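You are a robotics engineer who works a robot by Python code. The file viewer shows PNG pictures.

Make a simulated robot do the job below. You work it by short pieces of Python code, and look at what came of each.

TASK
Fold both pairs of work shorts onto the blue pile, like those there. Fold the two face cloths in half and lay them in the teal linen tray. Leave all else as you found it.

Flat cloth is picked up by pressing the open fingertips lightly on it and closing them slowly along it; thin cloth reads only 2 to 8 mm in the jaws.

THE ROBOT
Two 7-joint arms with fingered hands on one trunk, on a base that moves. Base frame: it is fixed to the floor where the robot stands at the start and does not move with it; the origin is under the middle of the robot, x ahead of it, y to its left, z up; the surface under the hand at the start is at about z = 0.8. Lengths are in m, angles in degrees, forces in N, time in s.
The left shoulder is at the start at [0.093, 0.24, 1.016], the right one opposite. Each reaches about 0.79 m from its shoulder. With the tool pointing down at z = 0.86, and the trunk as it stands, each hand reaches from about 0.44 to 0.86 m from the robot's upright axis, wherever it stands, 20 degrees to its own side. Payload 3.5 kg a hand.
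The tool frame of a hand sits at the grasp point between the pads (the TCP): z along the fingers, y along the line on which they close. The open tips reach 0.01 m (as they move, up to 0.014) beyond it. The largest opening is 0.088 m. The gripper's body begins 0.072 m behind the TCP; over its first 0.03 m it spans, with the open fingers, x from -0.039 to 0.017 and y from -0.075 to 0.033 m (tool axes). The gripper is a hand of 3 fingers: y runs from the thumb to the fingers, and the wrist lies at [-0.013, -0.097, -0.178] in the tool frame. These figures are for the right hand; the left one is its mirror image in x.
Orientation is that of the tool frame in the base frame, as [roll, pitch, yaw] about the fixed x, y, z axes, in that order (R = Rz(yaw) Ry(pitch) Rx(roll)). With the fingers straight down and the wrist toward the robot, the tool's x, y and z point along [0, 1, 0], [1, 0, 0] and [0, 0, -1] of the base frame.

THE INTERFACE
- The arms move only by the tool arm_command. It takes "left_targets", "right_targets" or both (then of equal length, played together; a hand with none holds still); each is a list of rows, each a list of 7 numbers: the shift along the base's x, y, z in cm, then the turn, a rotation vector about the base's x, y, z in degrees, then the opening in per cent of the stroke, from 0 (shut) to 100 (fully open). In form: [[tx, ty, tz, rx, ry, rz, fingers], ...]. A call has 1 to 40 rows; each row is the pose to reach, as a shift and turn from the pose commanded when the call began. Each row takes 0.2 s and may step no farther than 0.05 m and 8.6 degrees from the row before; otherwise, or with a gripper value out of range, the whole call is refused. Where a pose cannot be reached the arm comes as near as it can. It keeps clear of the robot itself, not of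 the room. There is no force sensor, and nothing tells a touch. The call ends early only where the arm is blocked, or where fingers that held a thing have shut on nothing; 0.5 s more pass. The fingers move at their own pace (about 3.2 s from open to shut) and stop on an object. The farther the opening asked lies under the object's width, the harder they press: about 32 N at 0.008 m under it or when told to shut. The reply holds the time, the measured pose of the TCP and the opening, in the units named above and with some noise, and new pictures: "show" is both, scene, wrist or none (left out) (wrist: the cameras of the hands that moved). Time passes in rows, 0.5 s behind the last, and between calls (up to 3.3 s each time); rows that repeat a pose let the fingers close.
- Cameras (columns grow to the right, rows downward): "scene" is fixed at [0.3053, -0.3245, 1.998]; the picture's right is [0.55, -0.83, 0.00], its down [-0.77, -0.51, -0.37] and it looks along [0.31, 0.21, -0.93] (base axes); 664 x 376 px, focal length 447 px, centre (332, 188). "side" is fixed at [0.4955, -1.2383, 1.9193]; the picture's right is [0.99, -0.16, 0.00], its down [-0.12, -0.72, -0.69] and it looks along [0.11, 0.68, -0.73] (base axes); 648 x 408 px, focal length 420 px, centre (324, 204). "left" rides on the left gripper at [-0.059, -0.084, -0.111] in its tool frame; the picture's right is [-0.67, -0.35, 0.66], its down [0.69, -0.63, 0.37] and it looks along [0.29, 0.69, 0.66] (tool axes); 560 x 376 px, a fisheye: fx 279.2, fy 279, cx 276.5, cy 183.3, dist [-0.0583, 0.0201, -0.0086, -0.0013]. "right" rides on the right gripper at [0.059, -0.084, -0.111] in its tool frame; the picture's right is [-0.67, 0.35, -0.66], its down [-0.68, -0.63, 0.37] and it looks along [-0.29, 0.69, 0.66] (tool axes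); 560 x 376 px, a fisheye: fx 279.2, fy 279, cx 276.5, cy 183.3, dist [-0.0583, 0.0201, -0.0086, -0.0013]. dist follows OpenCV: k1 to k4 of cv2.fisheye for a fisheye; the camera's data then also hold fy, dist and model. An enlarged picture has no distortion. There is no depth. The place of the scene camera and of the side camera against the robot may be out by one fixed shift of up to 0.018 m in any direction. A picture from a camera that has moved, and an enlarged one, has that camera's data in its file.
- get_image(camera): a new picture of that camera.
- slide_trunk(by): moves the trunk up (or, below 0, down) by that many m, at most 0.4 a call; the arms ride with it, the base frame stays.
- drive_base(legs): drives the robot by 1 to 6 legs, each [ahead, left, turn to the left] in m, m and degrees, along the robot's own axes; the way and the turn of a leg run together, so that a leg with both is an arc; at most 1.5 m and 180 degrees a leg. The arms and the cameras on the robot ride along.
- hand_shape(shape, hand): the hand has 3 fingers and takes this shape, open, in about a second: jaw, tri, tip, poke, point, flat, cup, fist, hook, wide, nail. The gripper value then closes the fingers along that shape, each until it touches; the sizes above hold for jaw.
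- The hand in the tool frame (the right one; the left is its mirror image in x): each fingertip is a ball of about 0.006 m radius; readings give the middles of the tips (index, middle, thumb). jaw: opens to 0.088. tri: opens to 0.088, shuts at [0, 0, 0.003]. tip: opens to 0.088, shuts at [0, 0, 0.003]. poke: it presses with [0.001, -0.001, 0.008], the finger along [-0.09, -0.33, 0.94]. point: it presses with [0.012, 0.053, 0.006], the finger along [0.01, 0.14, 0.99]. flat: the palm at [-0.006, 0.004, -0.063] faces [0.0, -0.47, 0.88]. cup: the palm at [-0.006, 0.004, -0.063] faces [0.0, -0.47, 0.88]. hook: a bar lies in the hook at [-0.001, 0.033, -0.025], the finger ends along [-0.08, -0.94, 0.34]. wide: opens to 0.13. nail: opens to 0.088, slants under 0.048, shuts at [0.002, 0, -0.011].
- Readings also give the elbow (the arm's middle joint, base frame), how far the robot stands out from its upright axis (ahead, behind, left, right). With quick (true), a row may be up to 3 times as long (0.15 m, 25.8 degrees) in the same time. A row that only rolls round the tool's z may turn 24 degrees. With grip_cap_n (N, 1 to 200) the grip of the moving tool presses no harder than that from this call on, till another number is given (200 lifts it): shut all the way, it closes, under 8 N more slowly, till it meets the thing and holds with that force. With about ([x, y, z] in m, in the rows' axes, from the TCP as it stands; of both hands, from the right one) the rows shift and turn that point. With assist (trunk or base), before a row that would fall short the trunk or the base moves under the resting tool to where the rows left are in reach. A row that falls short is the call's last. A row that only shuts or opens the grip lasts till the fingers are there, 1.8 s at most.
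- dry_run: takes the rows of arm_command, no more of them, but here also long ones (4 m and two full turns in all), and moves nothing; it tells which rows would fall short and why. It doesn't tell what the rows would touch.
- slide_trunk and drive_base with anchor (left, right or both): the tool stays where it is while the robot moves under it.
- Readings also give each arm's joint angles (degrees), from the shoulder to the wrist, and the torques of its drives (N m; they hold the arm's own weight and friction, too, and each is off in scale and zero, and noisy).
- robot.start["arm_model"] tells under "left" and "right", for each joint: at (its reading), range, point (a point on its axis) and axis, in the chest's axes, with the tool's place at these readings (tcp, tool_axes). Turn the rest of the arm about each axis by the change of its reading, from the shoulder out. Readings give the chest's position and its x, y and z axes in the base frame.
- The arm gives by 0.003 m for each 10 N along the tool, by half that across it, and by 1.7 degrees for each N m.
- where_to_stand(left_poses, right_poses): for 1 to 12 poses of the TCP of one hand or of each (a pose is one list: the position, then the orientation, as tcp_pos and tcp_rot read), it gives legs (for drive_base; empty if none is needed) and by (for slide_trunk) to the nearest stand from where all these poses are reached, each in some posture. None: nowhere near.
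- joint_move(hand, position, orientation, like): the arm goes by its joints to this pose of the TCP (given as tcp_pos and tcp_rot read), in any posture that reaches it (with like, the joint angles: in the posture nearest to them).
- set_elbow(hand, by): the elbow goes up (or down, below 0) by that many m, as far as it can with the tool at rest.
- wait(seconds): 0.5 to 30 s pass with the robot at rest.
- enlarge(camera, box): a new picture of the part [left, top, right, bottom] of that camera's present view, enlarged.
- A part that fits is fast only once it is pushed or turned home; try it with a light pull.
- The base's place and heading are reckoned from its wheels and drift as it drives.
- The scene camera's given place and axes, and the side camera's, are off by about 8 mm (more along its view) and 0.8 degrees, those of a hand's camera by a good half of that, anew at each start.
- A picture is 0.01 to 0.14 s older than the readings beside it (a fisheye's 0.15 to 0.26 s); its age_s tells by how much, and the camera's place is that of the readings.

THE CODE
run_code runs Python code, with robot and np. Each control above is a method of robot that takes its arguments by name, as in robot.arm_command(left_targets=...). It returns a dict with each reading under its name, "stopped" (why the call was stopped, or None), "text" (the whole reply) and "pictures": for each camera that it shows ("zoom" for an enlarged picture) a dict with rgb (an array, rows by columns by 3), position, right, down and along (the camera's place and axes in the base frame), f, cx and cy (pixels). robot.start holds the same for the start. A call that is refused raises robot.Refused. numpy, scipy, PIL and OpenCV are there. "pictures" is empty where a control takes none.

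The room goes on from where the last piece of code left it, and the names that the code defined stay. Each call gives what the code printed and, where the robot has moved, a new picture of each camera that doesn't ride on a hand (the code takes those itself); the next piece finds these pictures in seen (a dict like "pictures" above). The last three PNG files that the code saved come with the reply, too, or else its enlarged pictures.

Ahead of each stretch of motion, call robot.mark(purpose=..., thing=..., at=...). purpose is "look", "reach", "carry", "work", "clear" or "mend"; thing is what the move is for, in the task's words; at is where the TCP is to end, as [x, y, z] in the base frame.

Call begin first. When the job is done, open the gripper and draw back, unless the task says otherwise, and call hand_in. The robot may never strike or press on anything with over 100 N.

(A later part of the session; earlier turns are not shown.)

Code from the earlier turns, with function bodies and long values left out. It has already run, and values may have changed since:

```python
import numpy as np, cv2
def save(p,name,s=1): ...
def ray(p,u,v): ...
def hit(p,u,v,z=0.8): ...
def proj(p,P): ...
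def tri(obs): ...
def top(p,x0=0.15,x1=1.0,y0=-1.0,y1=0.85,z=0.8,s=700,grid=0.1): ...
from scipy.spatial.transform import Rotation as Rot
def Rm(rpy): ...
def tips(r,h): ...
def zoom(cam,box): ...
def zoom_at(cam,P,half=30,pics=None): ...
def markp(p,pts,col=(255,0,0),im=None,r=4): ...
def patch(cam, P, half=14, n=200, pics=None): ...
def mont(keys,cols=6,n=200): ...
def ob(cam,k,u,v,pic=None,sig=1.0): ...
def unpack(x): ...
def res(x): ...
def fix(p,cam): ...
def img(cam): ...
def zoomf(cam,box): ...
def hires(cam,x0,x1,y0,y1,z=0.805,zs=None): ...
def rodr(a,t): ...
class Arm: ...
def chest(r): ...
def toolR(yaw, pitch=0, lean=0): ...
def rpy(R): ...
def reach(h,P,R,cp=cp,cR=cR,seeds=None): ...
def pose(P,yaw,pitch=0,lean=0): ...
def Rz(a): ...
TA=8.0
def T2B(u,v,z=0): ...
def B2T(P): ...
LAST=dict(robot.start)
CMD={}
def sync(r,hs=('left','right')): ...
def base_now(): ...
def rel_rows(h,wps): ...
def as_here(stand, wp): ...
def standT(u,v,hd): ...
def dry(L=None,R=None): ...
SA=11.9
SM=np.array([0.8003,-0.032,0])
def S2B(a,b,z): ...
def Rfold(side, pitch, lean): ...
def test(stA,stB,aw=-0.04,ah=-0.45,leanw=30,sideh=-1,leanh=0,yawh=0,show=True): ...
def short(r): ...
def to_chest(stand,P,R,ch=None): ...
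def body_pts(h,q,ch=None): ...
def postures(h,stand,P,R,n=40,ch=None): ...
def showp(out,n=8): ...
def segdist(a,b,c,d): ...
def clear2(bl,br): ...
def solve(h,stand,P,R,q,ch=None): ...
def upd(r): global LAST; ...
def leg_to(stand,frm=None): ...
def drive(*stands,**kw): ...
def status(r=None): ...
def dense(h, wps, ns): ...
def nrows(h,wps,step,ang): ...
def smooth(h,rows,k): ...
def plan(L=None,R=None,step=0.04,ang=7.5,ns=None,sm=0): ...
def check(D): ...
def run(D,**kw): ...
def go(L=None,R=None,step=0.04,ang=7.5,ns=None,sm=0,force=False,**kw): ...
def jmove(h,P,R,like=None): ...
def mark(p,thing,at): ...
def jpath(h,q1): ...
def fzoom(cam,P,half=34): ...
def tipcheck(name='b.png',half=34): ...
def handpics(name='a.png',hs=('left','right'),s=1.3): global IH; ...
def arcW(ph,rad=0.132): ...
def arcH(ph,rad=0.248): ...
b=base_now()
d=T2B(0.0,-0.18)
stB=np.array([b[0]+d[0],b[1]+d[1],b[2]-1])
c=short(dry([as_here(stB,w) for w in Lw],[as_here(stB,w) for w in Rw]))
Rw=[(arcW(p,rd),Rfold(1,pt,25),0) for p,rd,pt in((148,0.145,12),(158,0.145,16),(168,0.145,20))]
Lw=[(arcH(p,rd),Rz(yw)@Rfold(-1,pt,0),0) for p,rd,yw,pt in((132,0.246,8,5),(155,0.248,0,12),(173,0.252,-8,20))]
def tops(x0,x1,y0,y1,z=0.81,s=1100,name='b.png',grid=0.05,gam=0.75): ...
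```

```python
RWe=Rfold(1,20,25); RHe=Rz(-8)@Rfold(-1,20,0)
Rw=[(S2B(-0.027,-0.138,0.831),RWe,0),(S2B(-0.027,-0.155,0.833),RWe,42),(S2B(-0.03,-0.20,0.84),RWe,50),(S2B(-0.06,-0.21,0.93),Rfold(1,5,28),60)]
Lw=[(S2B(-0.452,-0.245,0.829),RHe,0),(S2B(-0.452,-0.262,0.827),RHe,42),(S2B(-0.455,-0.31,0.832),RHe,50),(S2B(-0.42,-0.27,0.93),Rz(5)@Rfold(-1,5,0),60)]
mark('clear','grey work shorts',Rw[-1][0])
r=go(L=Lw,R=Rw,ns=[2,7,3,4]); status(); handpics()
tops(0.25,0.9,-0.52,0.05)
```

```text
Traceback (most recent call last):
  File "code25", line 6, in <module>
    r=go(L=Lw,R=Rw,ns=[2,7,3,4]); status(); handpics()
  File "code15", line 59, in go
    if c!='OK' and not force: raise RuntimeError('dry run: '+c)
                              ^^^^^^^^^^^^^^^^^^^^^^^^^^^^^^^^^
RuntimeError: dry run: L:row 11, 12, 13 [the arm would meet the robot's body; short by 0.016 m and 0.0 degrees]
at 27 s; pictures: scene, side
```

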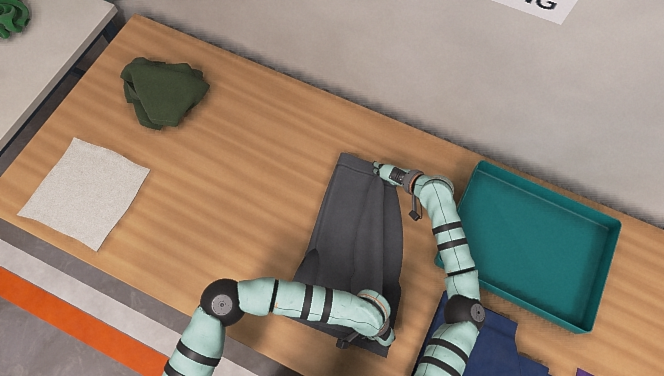

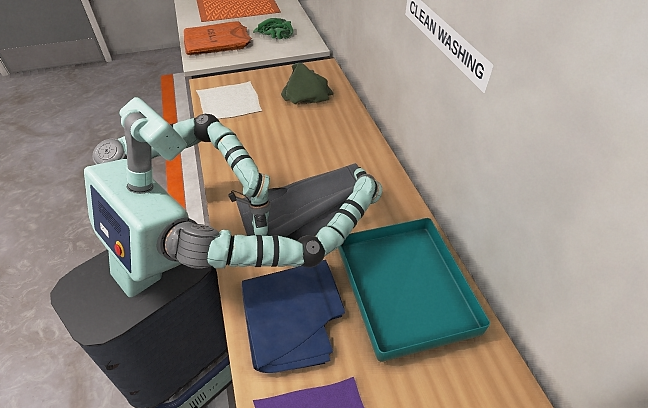

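```python
Rw=[(S2B(-0.027,-0.138,0.831),RWe,0),(S2B(-0.027,-0.155,0.833),RWe,42),(S2B(-0.03,-0.20,0.84),RWe,50),(S2B(-0.05,-0.215,0.90),Rfold(1,10,28),60),(S2B(-0.15,-0.30,0.99),Rz(-40)@Rfold(1,0,15),70)]
Lw=[(S2B(-0.452,-0.245,0.829),RHe,0),(S2B(-0.452,-0.262,0.827),Rz(-4)@Rfold(-1,12,0),42),(S2B(-0.455,-0.305,0.832),Rfold(-1,3,0),50),(S2B(-0.44,-0.29,0.90),Rz(5)@Rfold(-1,0,0),60),(S2B(-0.36,0.0,0.97),Rz(55)@Rfold(-1,0,0),70)]
mark('clear','grey work shorts',Rw[-1][0])
r=go(L=Lw,R=Rw,ns=[2,7,3,3,9]); status(); handpics()
tops(0.25,0.9,-0.52,0.05)
```

```text
left [0.4478, -0.1055, 0.9701] err [-0.2  0.7  0.1] w 0.0614 q [125.9, 56.4, -84.2, 106.5, 116.6, -60.0, 38.0] elb [0.122, 0.105, 1.157]
right [0.7152, -0.3559, 0.99] err [-0.2  0.6  0. ] w 0.0592 q [84.8, 95.4, -45.8, 102.6, 111.1, -81.5, 26.1] elb [0.508, -0.673, 1.09]
chest [0.0756, -0.3585, 1.0219] t 32.6
at 33 s; pictures: scene, side, a.png, b.png
```

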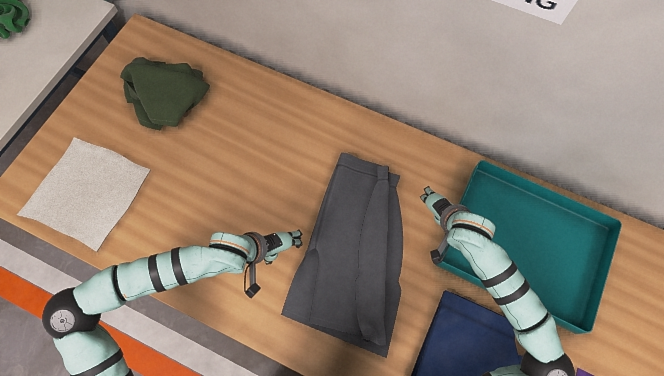

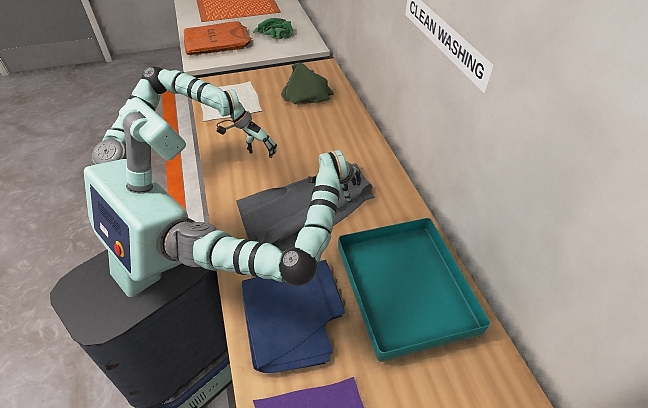

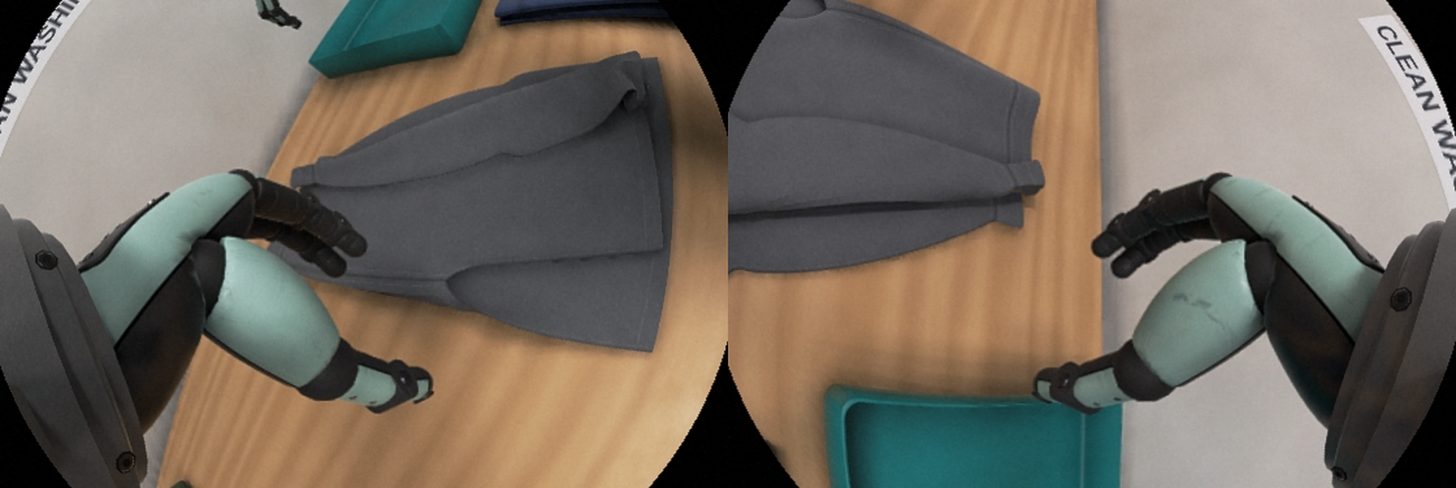

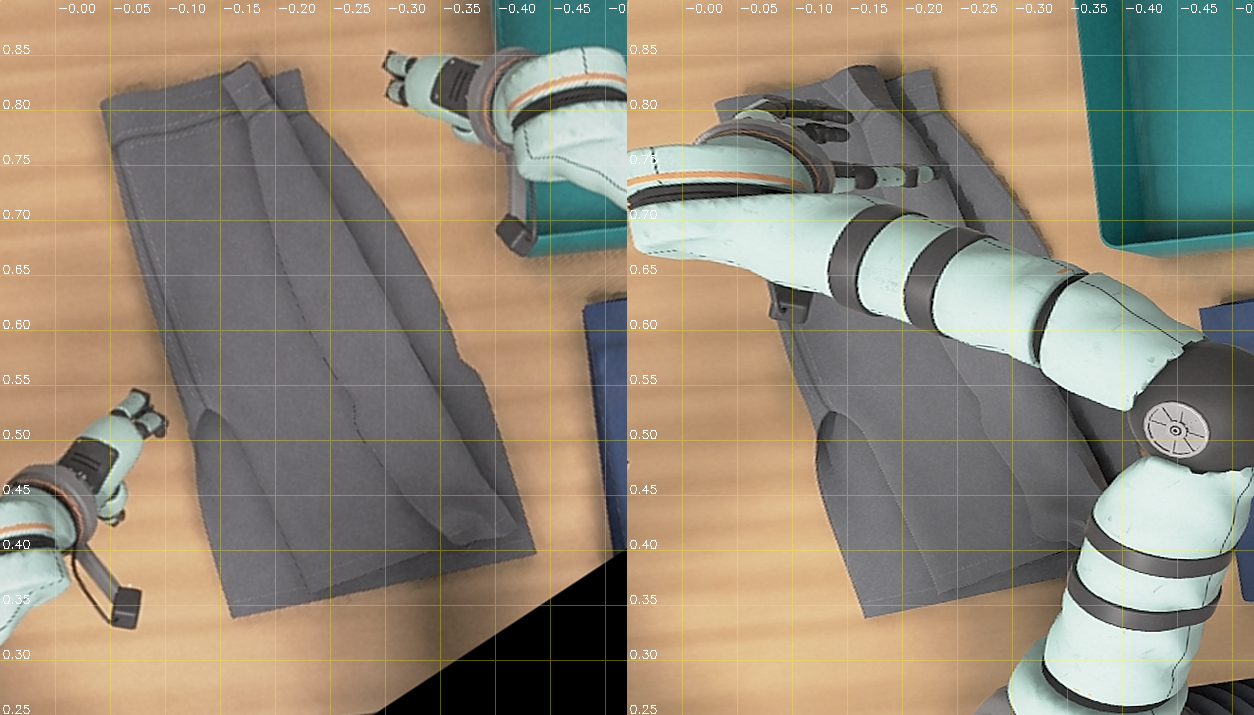

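```python
def gam(im,g=0.7): return (255*(im/255.)**g).astype(np.uint8)
def contrast(im,lo=40,hi=150): return np.clip((im.astype(float)-lo)*255/(hi-lo),0,255).astype(np.uint8)
def topF(p,O,ang,a0,a1,b0,b1,z=0.81,s=1500,grid=0.05,lo=None,hi=None):
    # top view in a frame with origin O, turned by ang
    q=dict(p); Q=Rz(-ang); q['position']=Q@(np.array(p['position'])-[O[0],O[1],0])
    for k in('right','down','along'): q[k]=Q@np.array(p[k])
    if lo is not None: q['rgb']=contrast(p['rgb'],lo,hi)
    return top(q,a0,a1,b0,b1,z=z,s=s,grid=grid)
zs=hires('scene',0.3,0.88,-0.47,-0.02,0.81)
save(np.hstack([topF(zs,SM,SA,-0.52,0.04,-0.36,0.04,z=0.812,lo=30,hi=150),topF(IH['left'],SM,SA,-0.52,0.04,-0.36,0.04,z=0.812,lo=30,hi=150)]),'a.png')
z1=zoom('left',[380,20,540,160]); save(contrast(z1['rgb'],30,150),'b.png',1.8)
z2=zoom('right',[0,60,280,230]); save(contrast(z2['rgb'],30,150),'c.png',1.8)
```

```text
at 33 s; pictures: a.png, b.png, c.png
```

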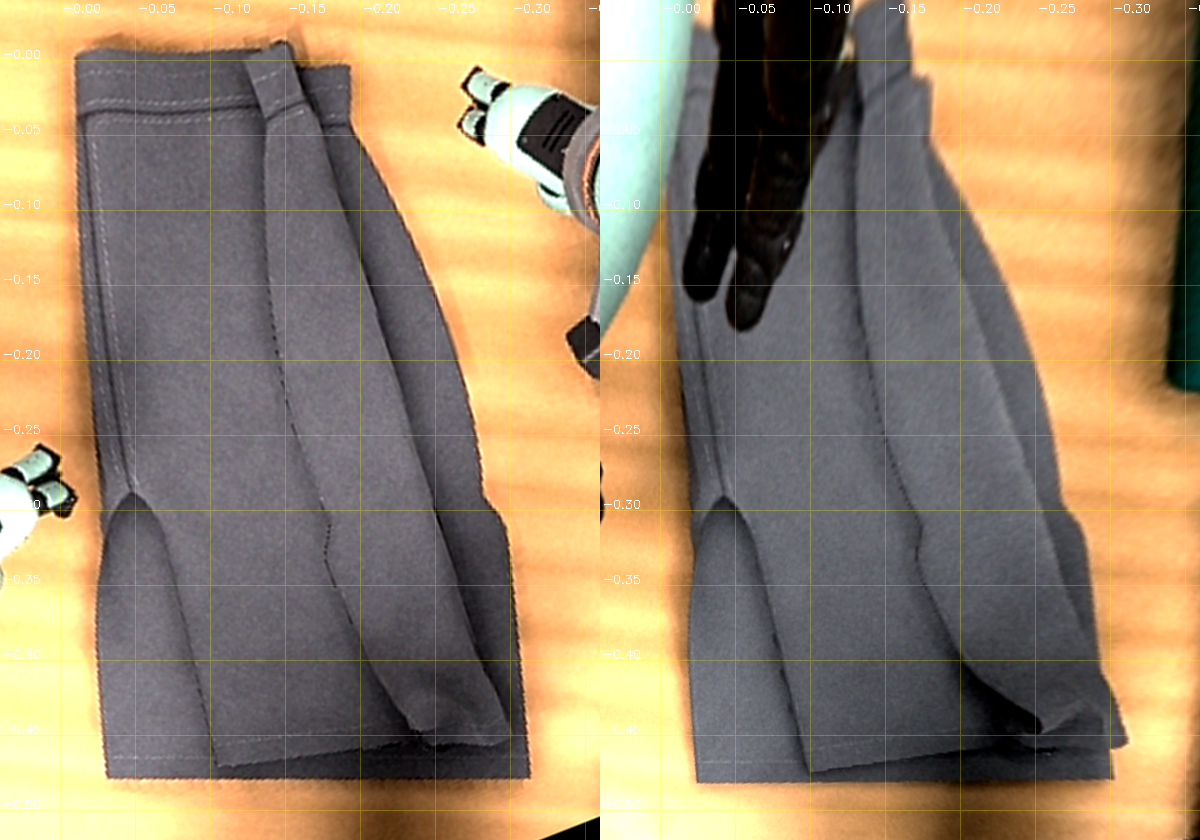

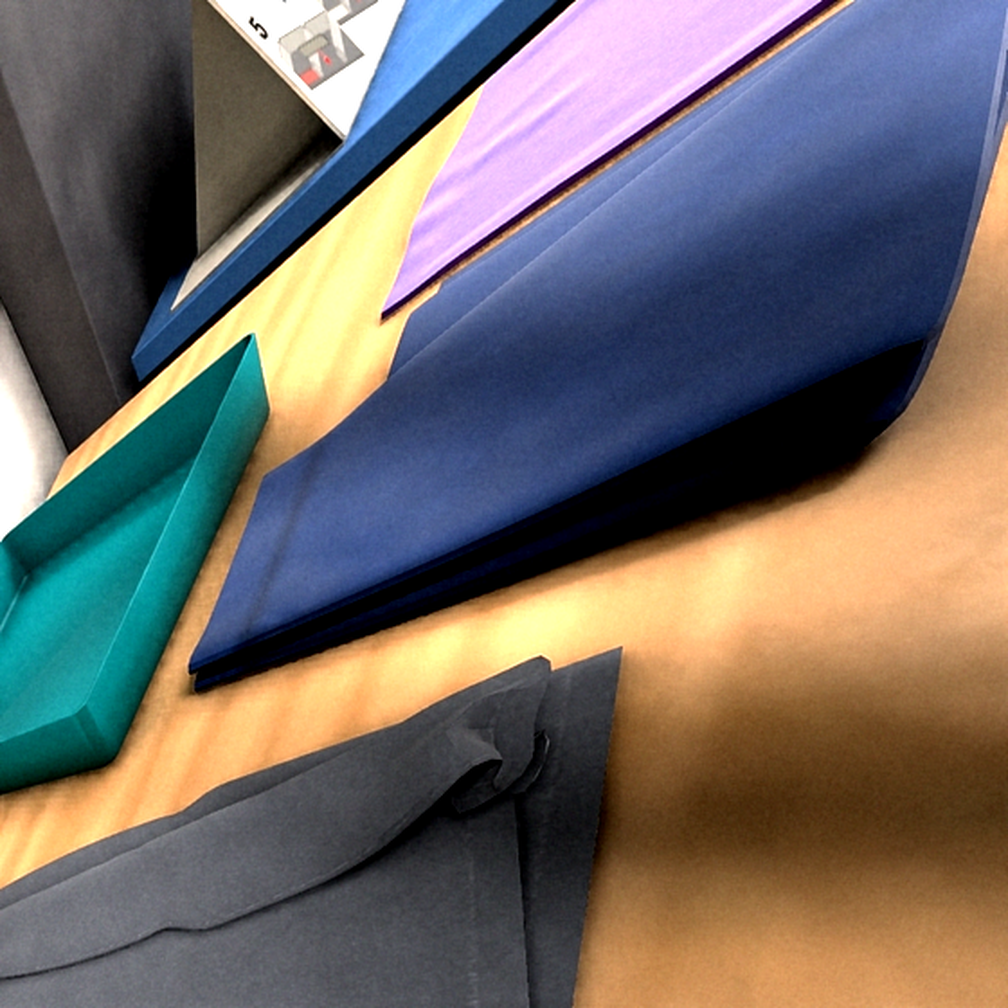

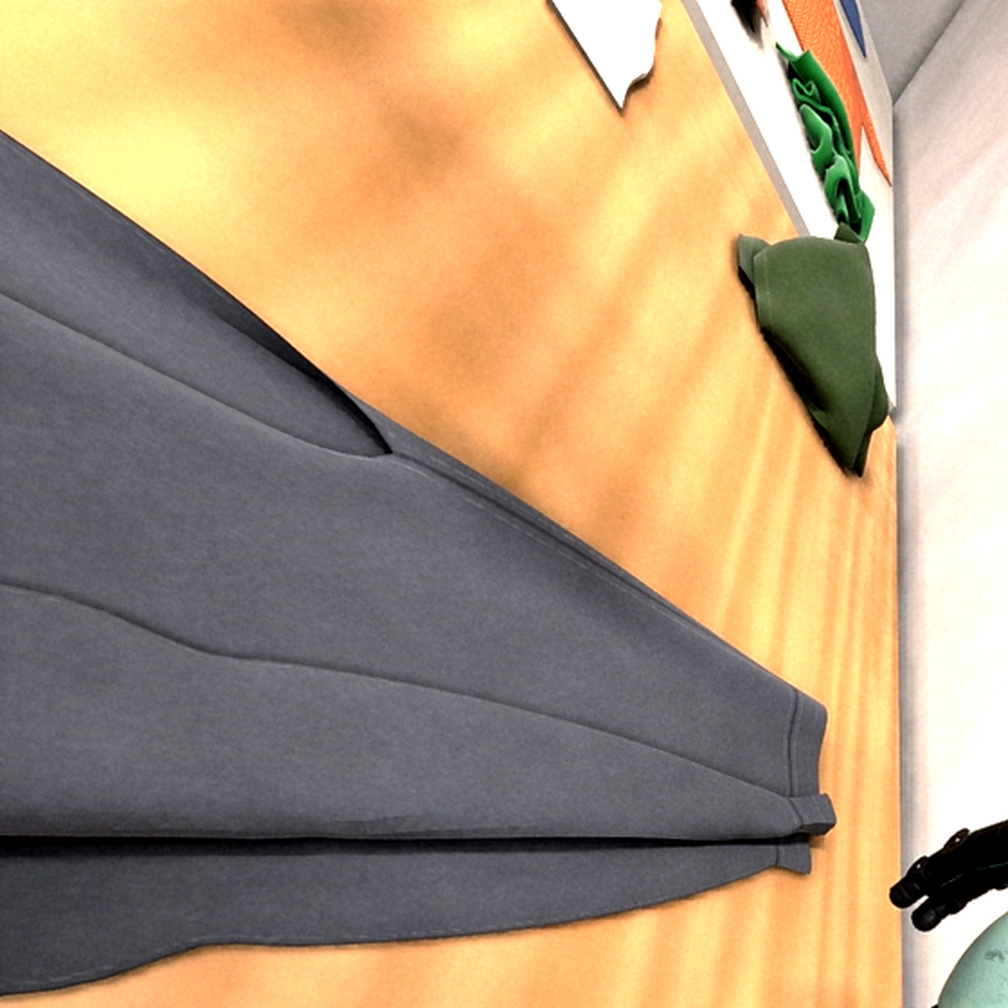

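```python
z1=zoom('left',[455,45,515,105]); z2=fzoom('scene',S2B(-0.43,-0.26,0.82),31)
save(contrast(z1['rgb'],30,150),'a.png',1.6); save(contrast(z2['rgb'],30,150),'b.png',1.6)
print(z1['rgb'].shape,z1['position'],Rz(-SA)@(z1['position']-SM))
```

```text
(560, 560, 3) [ 0.3468 -0.1261  1.0816] [-0.4632  0.0014  1.0816]
at 33 s; pictures: a.png, b.png
```

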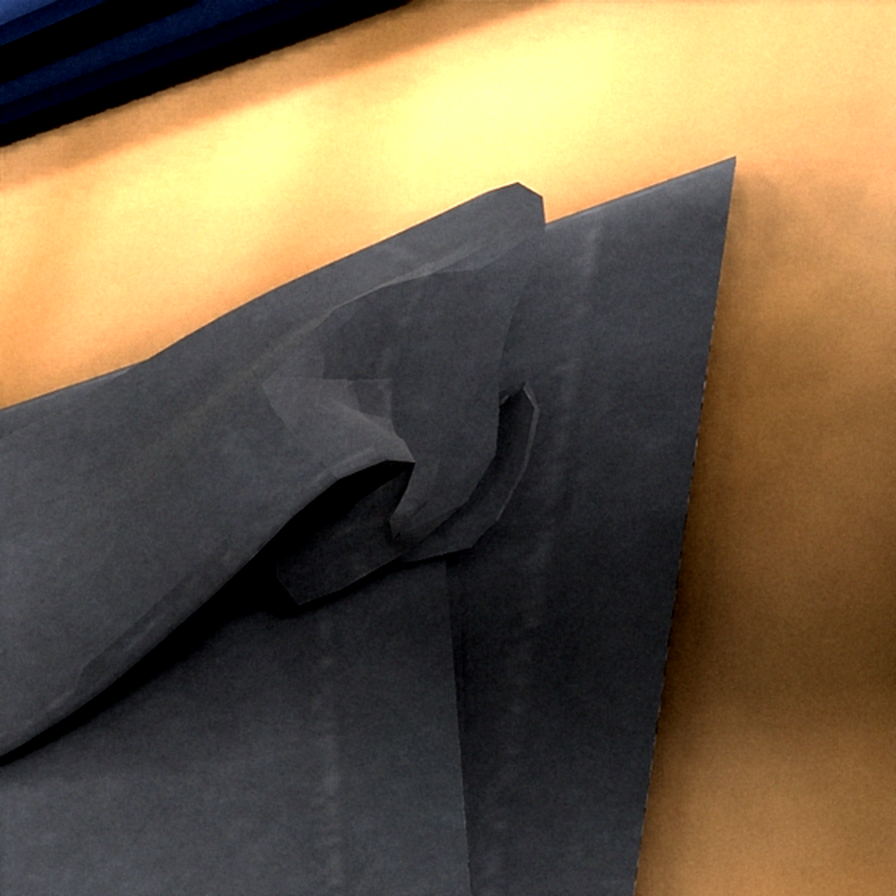

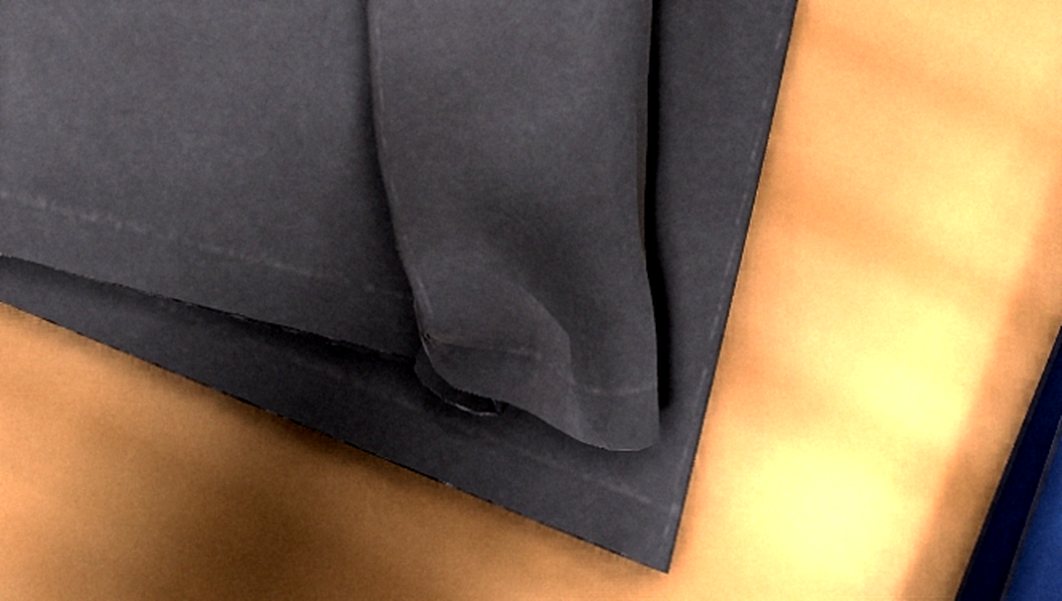

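```python
def B2S(P): return Rz(-SA)@(np.array(P)-SM)
X,e=tri([(z1,412/1.6,462/1.6),(z2,424/1.6,338/1.6)]); print(B2S(X),e)
X,e=tri([(z1,735/1.6,157/1.6),(z2,668/1.6,572/1.6)]); print(B2S(X),e)
X,e=tri([(z1,530/1.6,390/1.6),(z2,500/1.6,412/1.6)]); print(B2S(X),e)
def RS(yaw=0,trail=0,fwd=0,ang=None):
    # yaw in the shorts frame; trail>0: tips point to the left; fwd>0: tips point to the far side
    return Rz(SA if ang is None else ang)@Rot.from_euler('x',trail,degrees=True).as_matrix()@Rot.from_euler('y',-fwd,degrees=True).as_matrix()@toolR(yaw)
print(B2T(np.r_[base_now()[:2],0]),base_now()[2]-TA)
def relay(stand,yl=0,tl=25,tr=45,fw=15):
    Lw=[(S2B(-0.435,-0.243,0.87),RS(yl),45),(S2B(-0.435,-0.243,0.82),RS(yl),45),(S2B(-0.45,-0.2,0.92),RS(yl),0),(S2B(-0.45,0.0,1.11),RS(yl,0,fw),0),(S2B(-0.45,-0.15,0.96),RS(yl,tl/2),0),(S2B(-0.45,-0.30,0.825),RS(yl,tl),0)]
    Rw=[(S2B(-0.12,-0.15,0.87),RS(0),45),(S2B(-0.12,-0.15,0.816),RS(0),45),(S2B(-0.12,-0.14,0.9),RS(0,0,5),0),(S2B(-0.12,0.0,1.035),RS(0,15,fw),0),(S2B(-0.12,-0.11,0.925),RS(0,30),0),(S2B(-0.12,-0.225,0.825),RS(0,tr),0)]
    return short(dry([as_here(stand,w) for w in Lw],[as_here(stand,w) for w in Rw]))
for nm,s_ in (('here',base_now()),('-.48/25',standT(-0.03,-0.48,25)),('-.45/15',standT(-0.03,-0.45,15)),('-.52/28',standT(-0.03,-0.52,28))):
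    for yl,tl in((0,0),(-30,0),(-30,20),(-45,20)):
        print(nm,yl,tl,relay(s_,yl,tl))
```

```text
[-0.4499 -0.2371  0.828 ] [np.float64(0.00036537508148085383), np.float64(0.00036537508148091563)]
[-0.4793 -0.3157  0.7997] [np.float64(0.0012984168980325912), np.float64(0.0012984168980325562)]
[-0.46   -0.2619  0.8127] [np.float64(0.001856425831003917), np.float64(0.001856425831003784)]
[-0.0332 -0.3969  0.    ] 27.700000000000003
here 0 0 L:row 6 [the arm would meet the robot's body; short by 0.04 m and 0.0 degrees]
here -30 0 OK
here -30 20 L:row 6 [the arm would meet the robot's body; short by 0.061 m and 3.0 degrees; no clear posture re]
here -45 20 L:row 6 [the arm would meet the robot's body; short by 0.038 m and 2.0 degrees; no clear posture re]
-.48/25 0 0 OK
-.48/25 -30 0 OK
-.48/25 -30 20 OK
-.48/25 -45 20 OK
-.45/15 0 0 R:row 4 [the arm would meet the robot's body; short by 0.011 m and 1.0 degrees]
-.45/15 -30 0 R:row 4 [the arm would meet the robot's body; short by 0.011 m and 1.0 degrees]
-.45/15 -30 20 R:row 4 [the arm would meet the robot's body; short by 0.011 m and 1.0 degrees]
-.45/15 -45 20 R:row 4 [the arm would meet the robot's body; short by 0.011 m and 1.0 degrees]
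-.52/28 0 0 OK
-.52/28 -30 0 OK
-.52/28 -30 20 OK
-.52/28 -45 20 OK
at 33 s; pictures: scene, side
```

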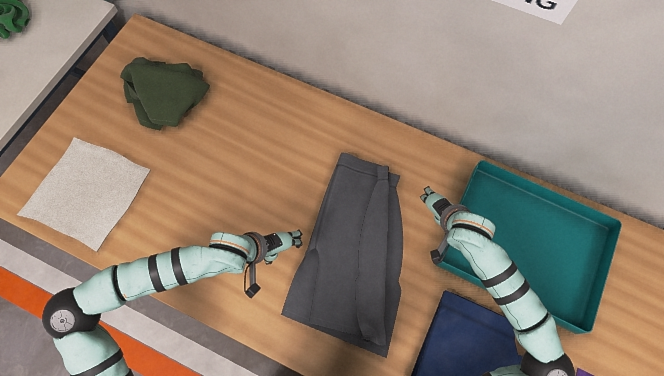

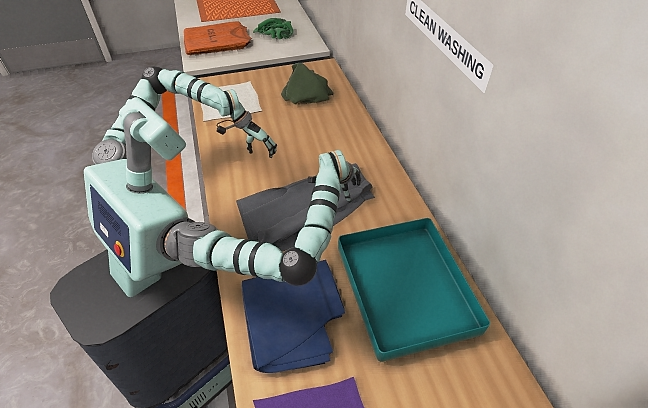

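```python
GL=S2B(-0.44,-0.238,0.87); GR=S2B(-0.12,-0.15,0.87); RL=RS(12); RR=RS(0,-12)
mark('mend','grey work shorts, turned-back edge',GR)
r=drive(standT(-0.033,-0.52,28))
r=go(L=[(GL,RL,45)],R=[(GR,RR,40)]); status(); handpics()
save(np.hstack([topF(IH[h],SM,SA,-0.52,0.04,-0.36,0.04,z=0.812,lo=30,hi=150) for h in('left','right')]),'b.png')
tipcheck('c.png')
```

```text
base [0.0375, -0.5172, 36.4] t 34.4
left [0.418, -0.3553, 0.8701] err [-0.8  0.3  0.1] w 0.0384 q [145.4, 25.1, -101.5, 120.4, 96.5, -77.2, 141.8] elb [0.23, -0.168, 1.214]
right [0.7135, -0.2026, 0.8708] err [-0.3  0.9  0.8] w 0.033 q [104.2, 33.3, -68.7, 56.5, 84.7, -109.3, 99.4] elb [0.539, -0.479, 1.033]
chest [0.0931, -0.4792, 1.0221] t 36.5
at 36 s; pictures: scene, side, a.png, b.png, c.png
```

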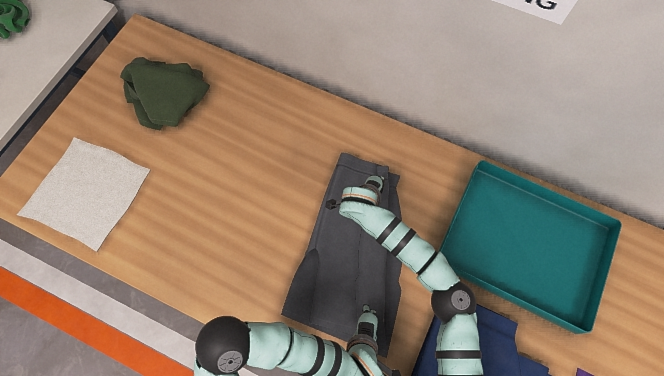

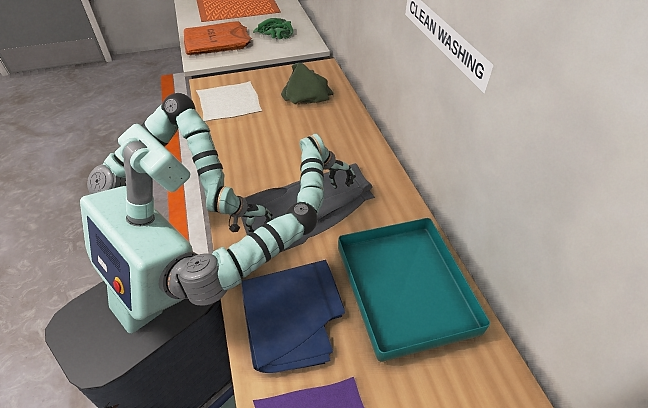

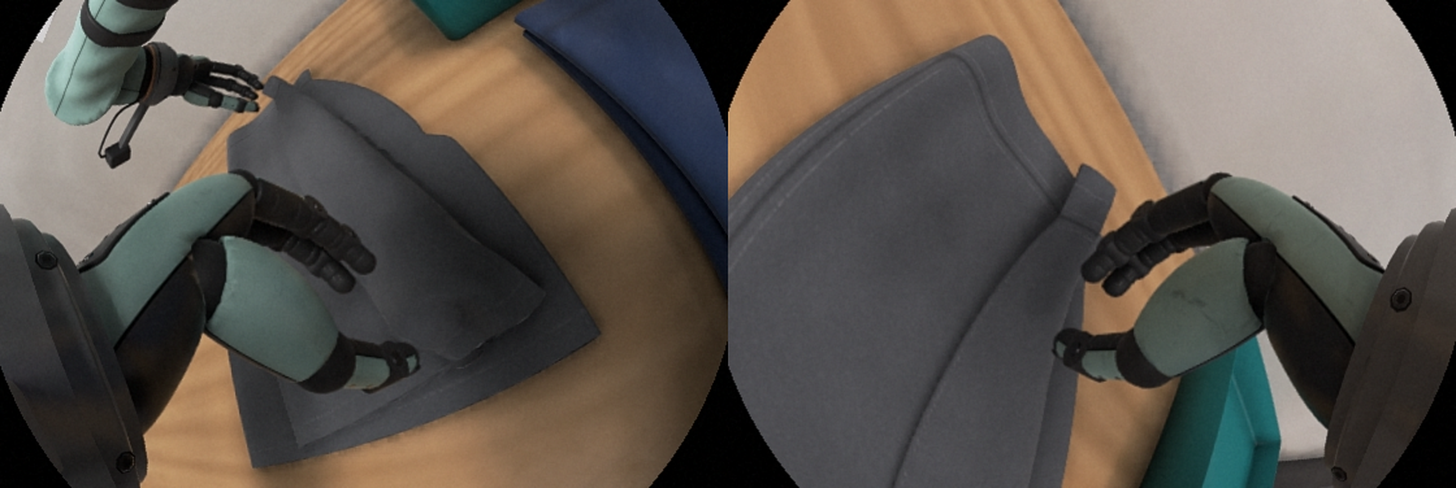

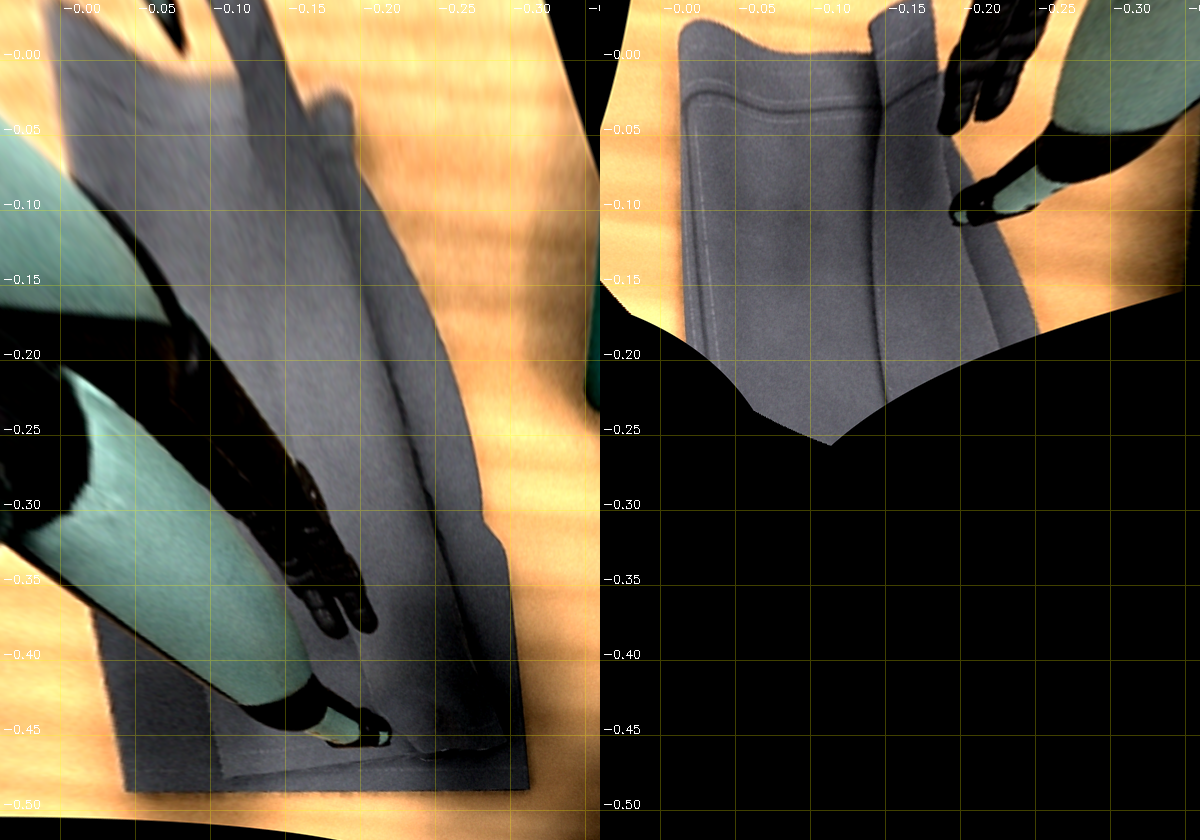

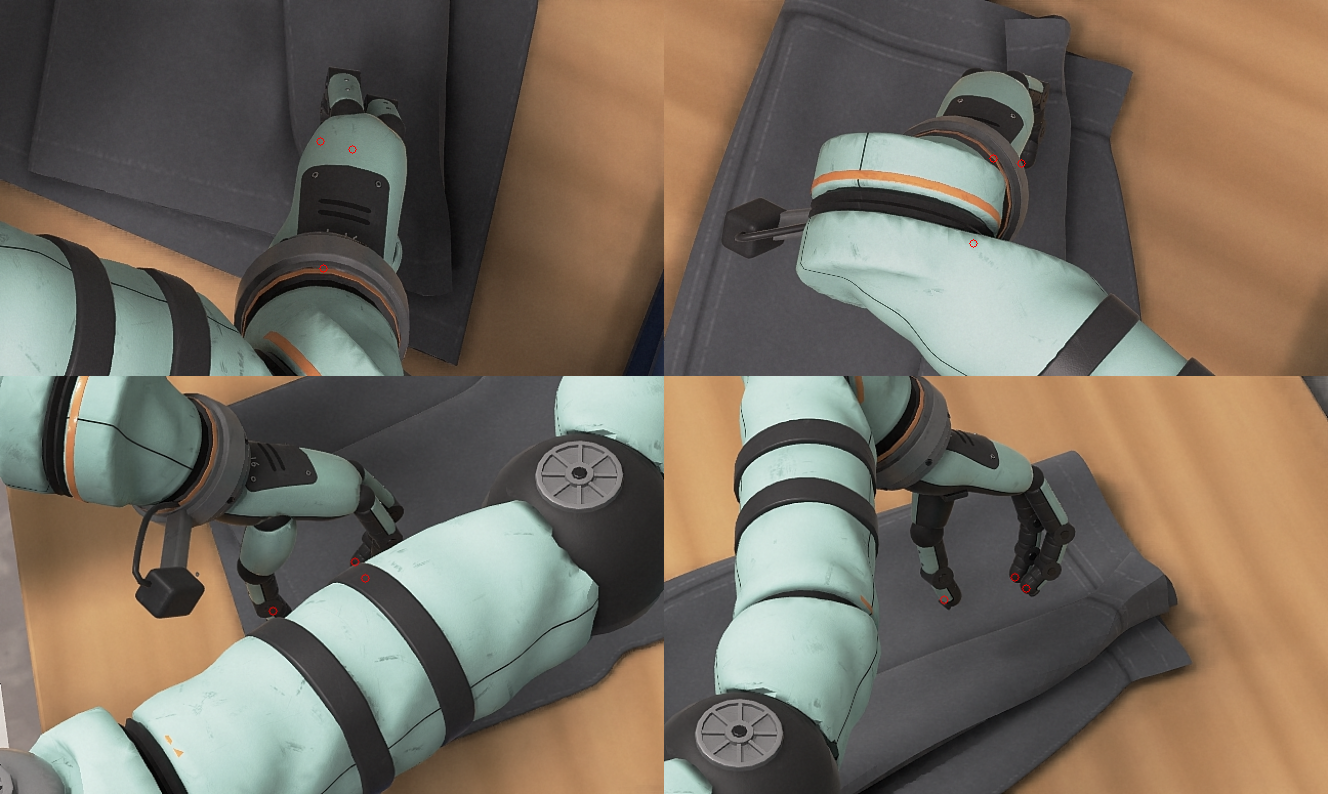

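```python
GL=S2B(-0.443,-0.238,0.821); GR=S2B(-0.12,-0.154,0.817)
mark('mend','grey work shorts, turned-back edge',GR)
r=go(L=[(GL+[0,0,0.01],RL,45),(GL,RL,45),(GL,RL,0),(GL,RL,0)],R=[(GR+[0,0,0.01],RR,40),(GR,RR,40),(GR,RR,0),(GR,RR,0)],ns=[2,2,9,1]); status(); handpics()
```

```text
left [0.416, -0.3564, 0.8214] err [ 0.1 -0.2  0.4] w 0.0051 q [140.6, 20.3, -105.3, 120.4, 88.4, -77.2, 148.4] elb [0.253, -0.174, 1.185]
right [0.7146, -0.2068, 0.8169] err [-0.   0.6 -0.1] w 0.0 q [99.2, 32.8, -70.1, 57.7, 79.4, -103.9, 100.0] elb [0.541, -0.484, 1.005]
chest [0.0933, -0.4796, 1.022] t 41.2
at 41 s; pictures: scene, side, a.png
```

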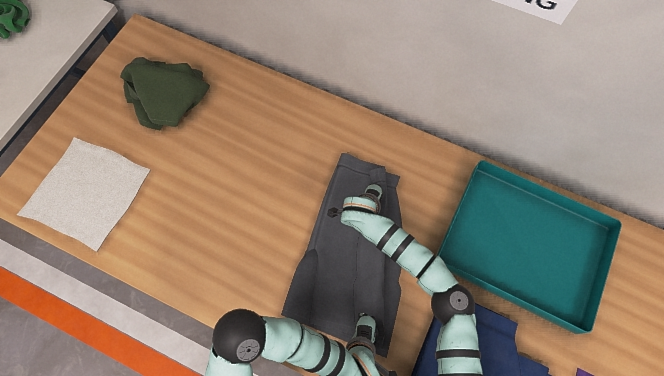

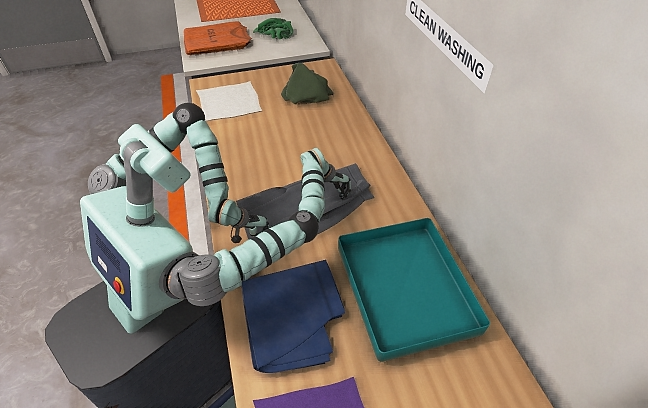

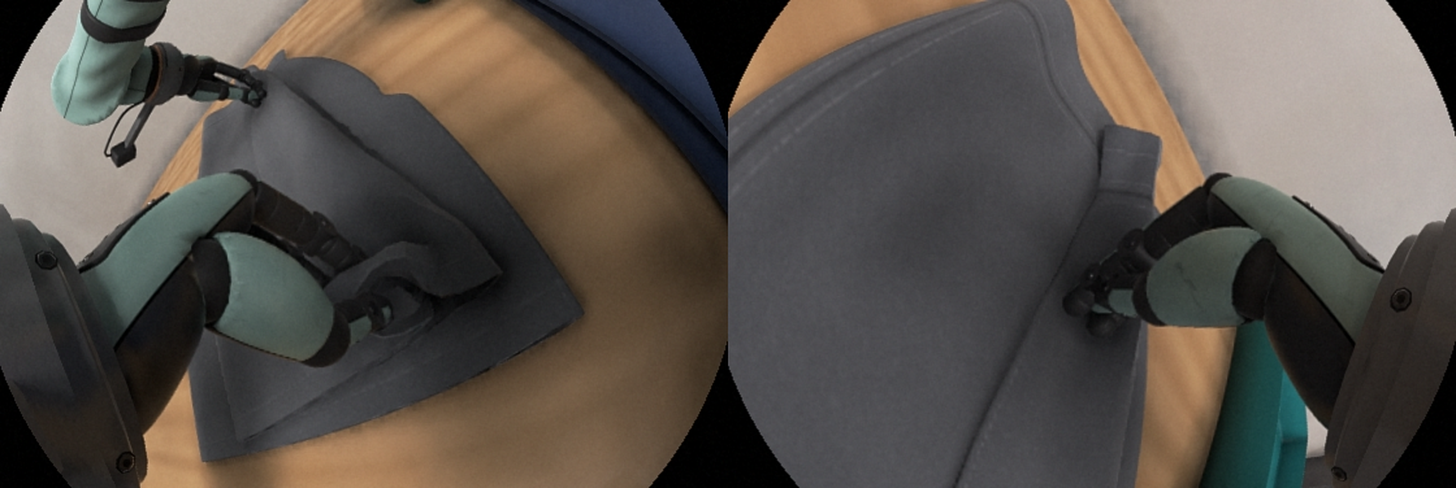

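```python
GR=S2B(-0.12,-0.153,0.8128)
r=go(R=[(GR+[0,0,0.007],RR,48),(GR+[0,0,0.007],RR,48),(GR,RR,48)],ns=[1,9,2]); status(); print(LAST['right_joint torques'],tips(LAST,'right')[:,2]); handpics(hs=('right',))
```

```text
left [0.416, -0.3564, 0.8214] err [ 0.1 -0.2  0.4] w 0.0051 q [140.6, 20.3, -105.3, 120.4, 88.4, -77.2, 148.4] elb [0.253, -0.174, 1.185]
right [0.7144, -0.206, 0.8126] err [-0.   0.5 -0.2] w 0.0157 q [98.8, 32.4, -70.1, 57.3, 78.9, -103.4, 99.9] elb [0.54, -0.483, 1.002]
chest [0.0933, -0.4796, 1.0221] t 46.3
[21.56, 2.83, 3.91, -0.1, -0.48, -0.12, 0.0] [0.8152 0.8216 0.8189]
at 46 s; pictures: scene, side, a.png
```

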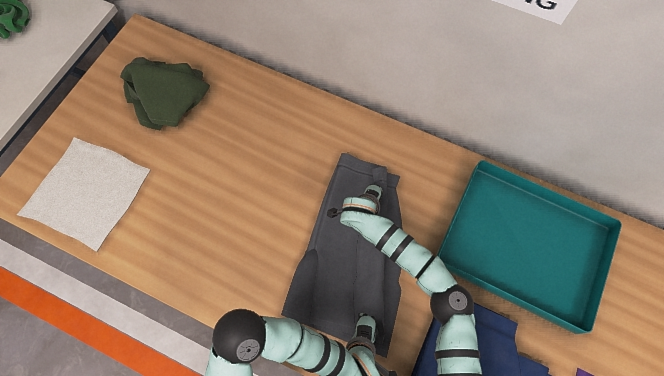

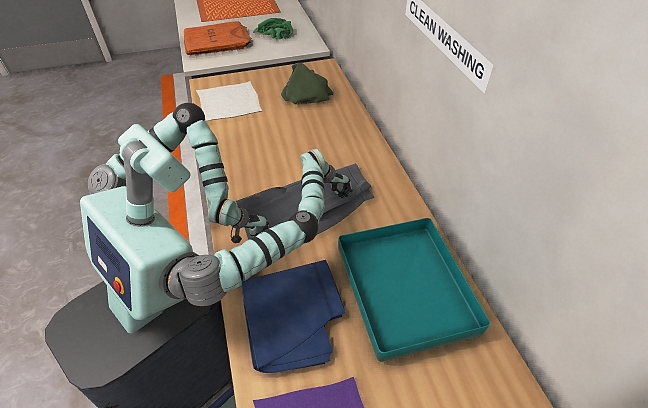

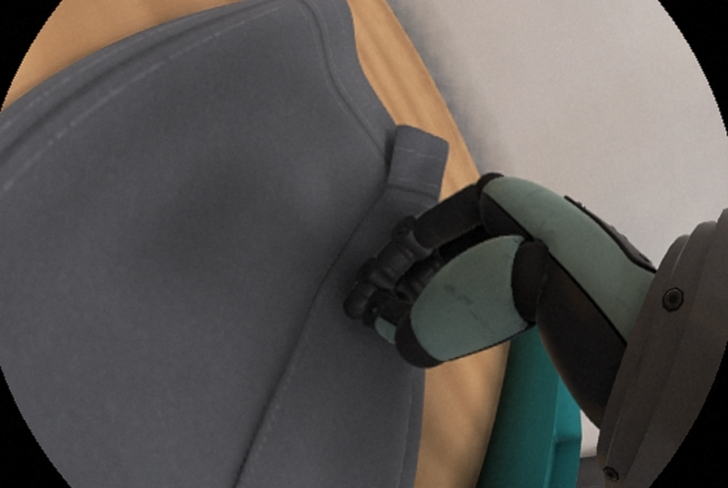

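```python
print(LAST['right_fingertips'],LAST['left_fingertips'])
save(contrast(zoom('right',[220,130,440,300])['rgb'],0,130),'a.png',1.5)
save(contrast(fzoom('side',CMD['right'][0]+[0,0,0.03],25)['rgb'],0,170),'b.png',1.5)
```

```text
[[0.0048, -0.0029, -0.0037], [-0.0084, 0.0015, -0.0074], [-0.0015, 0.0058, -0.0061]] [[-0.0044, 0.01, 0.0035], [0.0118, 0.0067, 0.0016], [-0.0009, -0.0024, -0.0005]]
at 49 s; pictures: a.png, b.png
```

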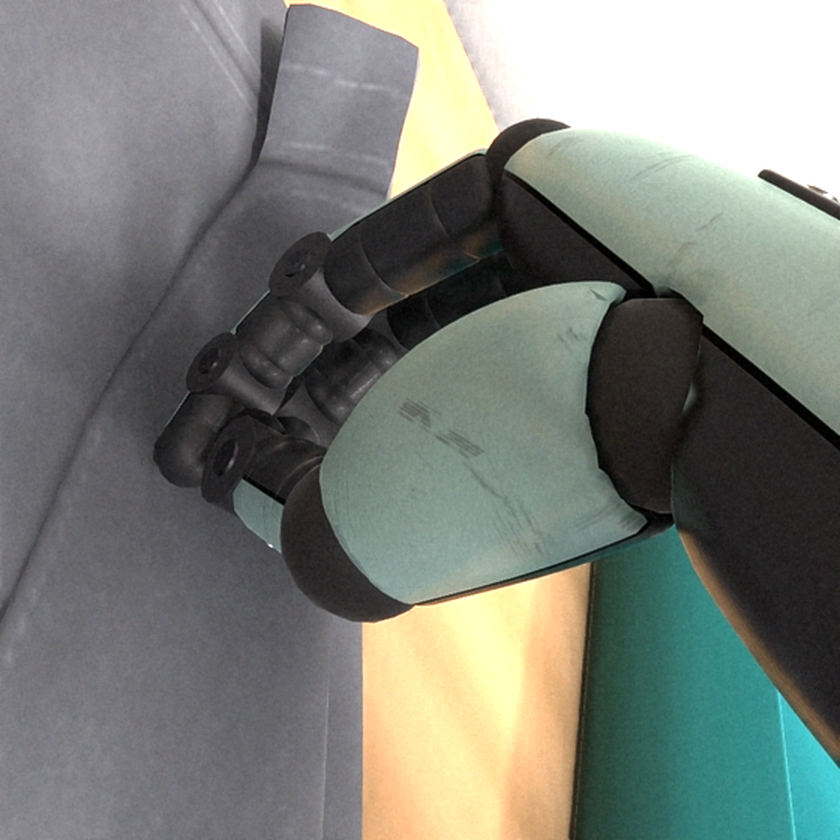

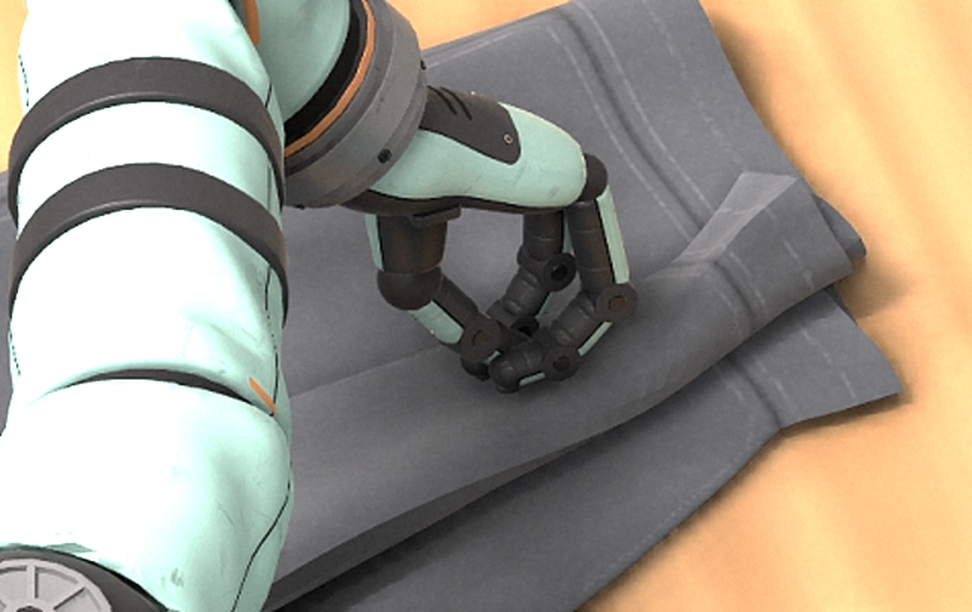

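```python
mark('mend','crossed right fingers',GR+[0,0,0.02])
r=go(R=[(GR+[0,0,0.02],RR,85),(GR+[0,0,0.02],RR,85)],ns=[2,1]); status(); print(LAST['right_fingertips']); handpics(hs=('right',))
```

```text
left [0.416, -0.3564, 0.8213] err [ 0.1 -0.2  0.3] w 0.0051 q [140.6, 20.3, -105.3, 120.4, 88.4, -77.2, 148.4] elb [0.253, -0.174, 1.184]
right [0.7148, -0.2059, 0.8324] err [ 0.4  0.6 -0.4] w 0.072 q [100.3, 33.0, -69.1, 57.7, 80.6, -105.8, 99.8] elb [0.541, -0.484, 1.012]
chest [0.0934, -0.4796, 1.022] t 50.1
[[0.0055, 0.0423, 0.004], [-0.0102, 0.0398, 0.0043], [-0.0022, -0.041, 0.002]]
at 50 s; pictures: scene, side, a.png
```

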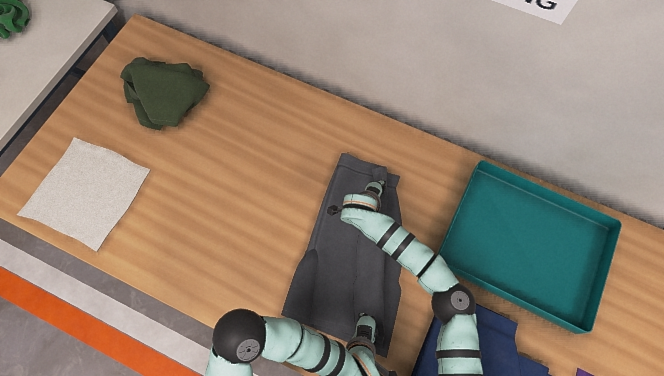

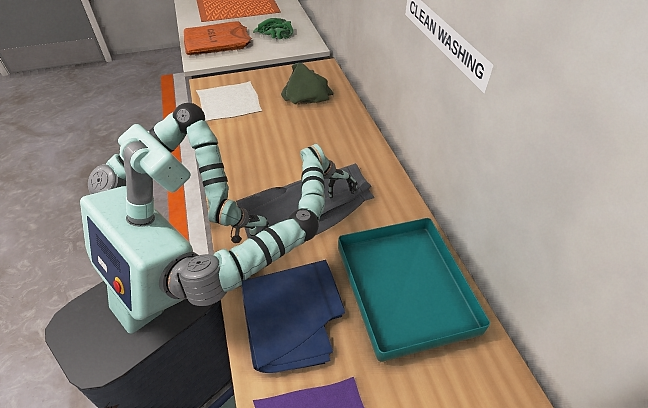

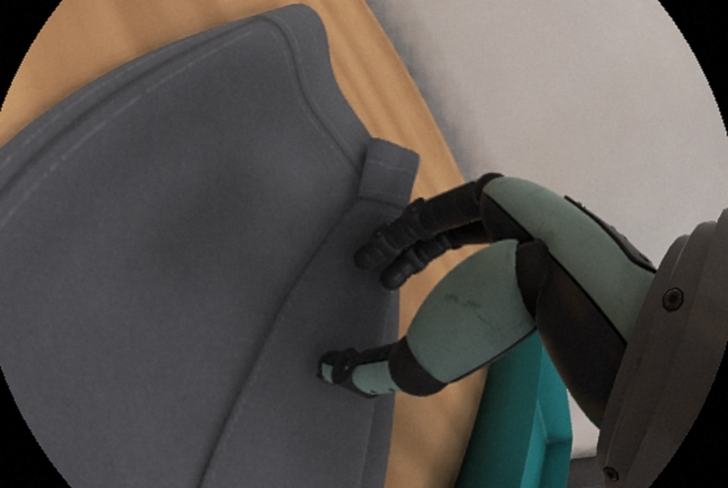

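```python
mark('mend','grey work shorts, turned-back edge',GR)
GR=S2B(-0.12,-0.152,0.8125)
r=go(R=[(GR+[0,0,0.011],RR,50),(GR,RR,50)],ns=[5,3]); status(); print(LAST['right_joint torques'],tips(LAST,'right')[:,2]); handpics(hs=('right',))
save(contrast(zoom('right',[200,130,420,330])['rgb'],20,130),'b.png',1.3)
```

```text
left [0.4156, -0.3567, 0.8214] err [-0.3 -0.5  0.4] w 0.0051 q [140.3, 20.2, -105.4, 120.3, 88.2, -77.1, 148.4] elb [0.253, -0.174, 1.184]
right [0.715, -0.2047, 0.8152] err [0.8 0.8 2.7] w 0.0317 q [99.5, 32.1, -71.5, 56.4, 79.3, -102.3, 99.7] elb [0.538, -0.481, 1.007]
chest [0.0922, -0.4804, 1.0233] t 52.2
[16.54, 1.29, 2.65, -0.01, 0.79, 0.21, -0.06] [0.8114 0.8154 0.8145]
at 52 s; pictures: scene, side, a.png, b.png
```

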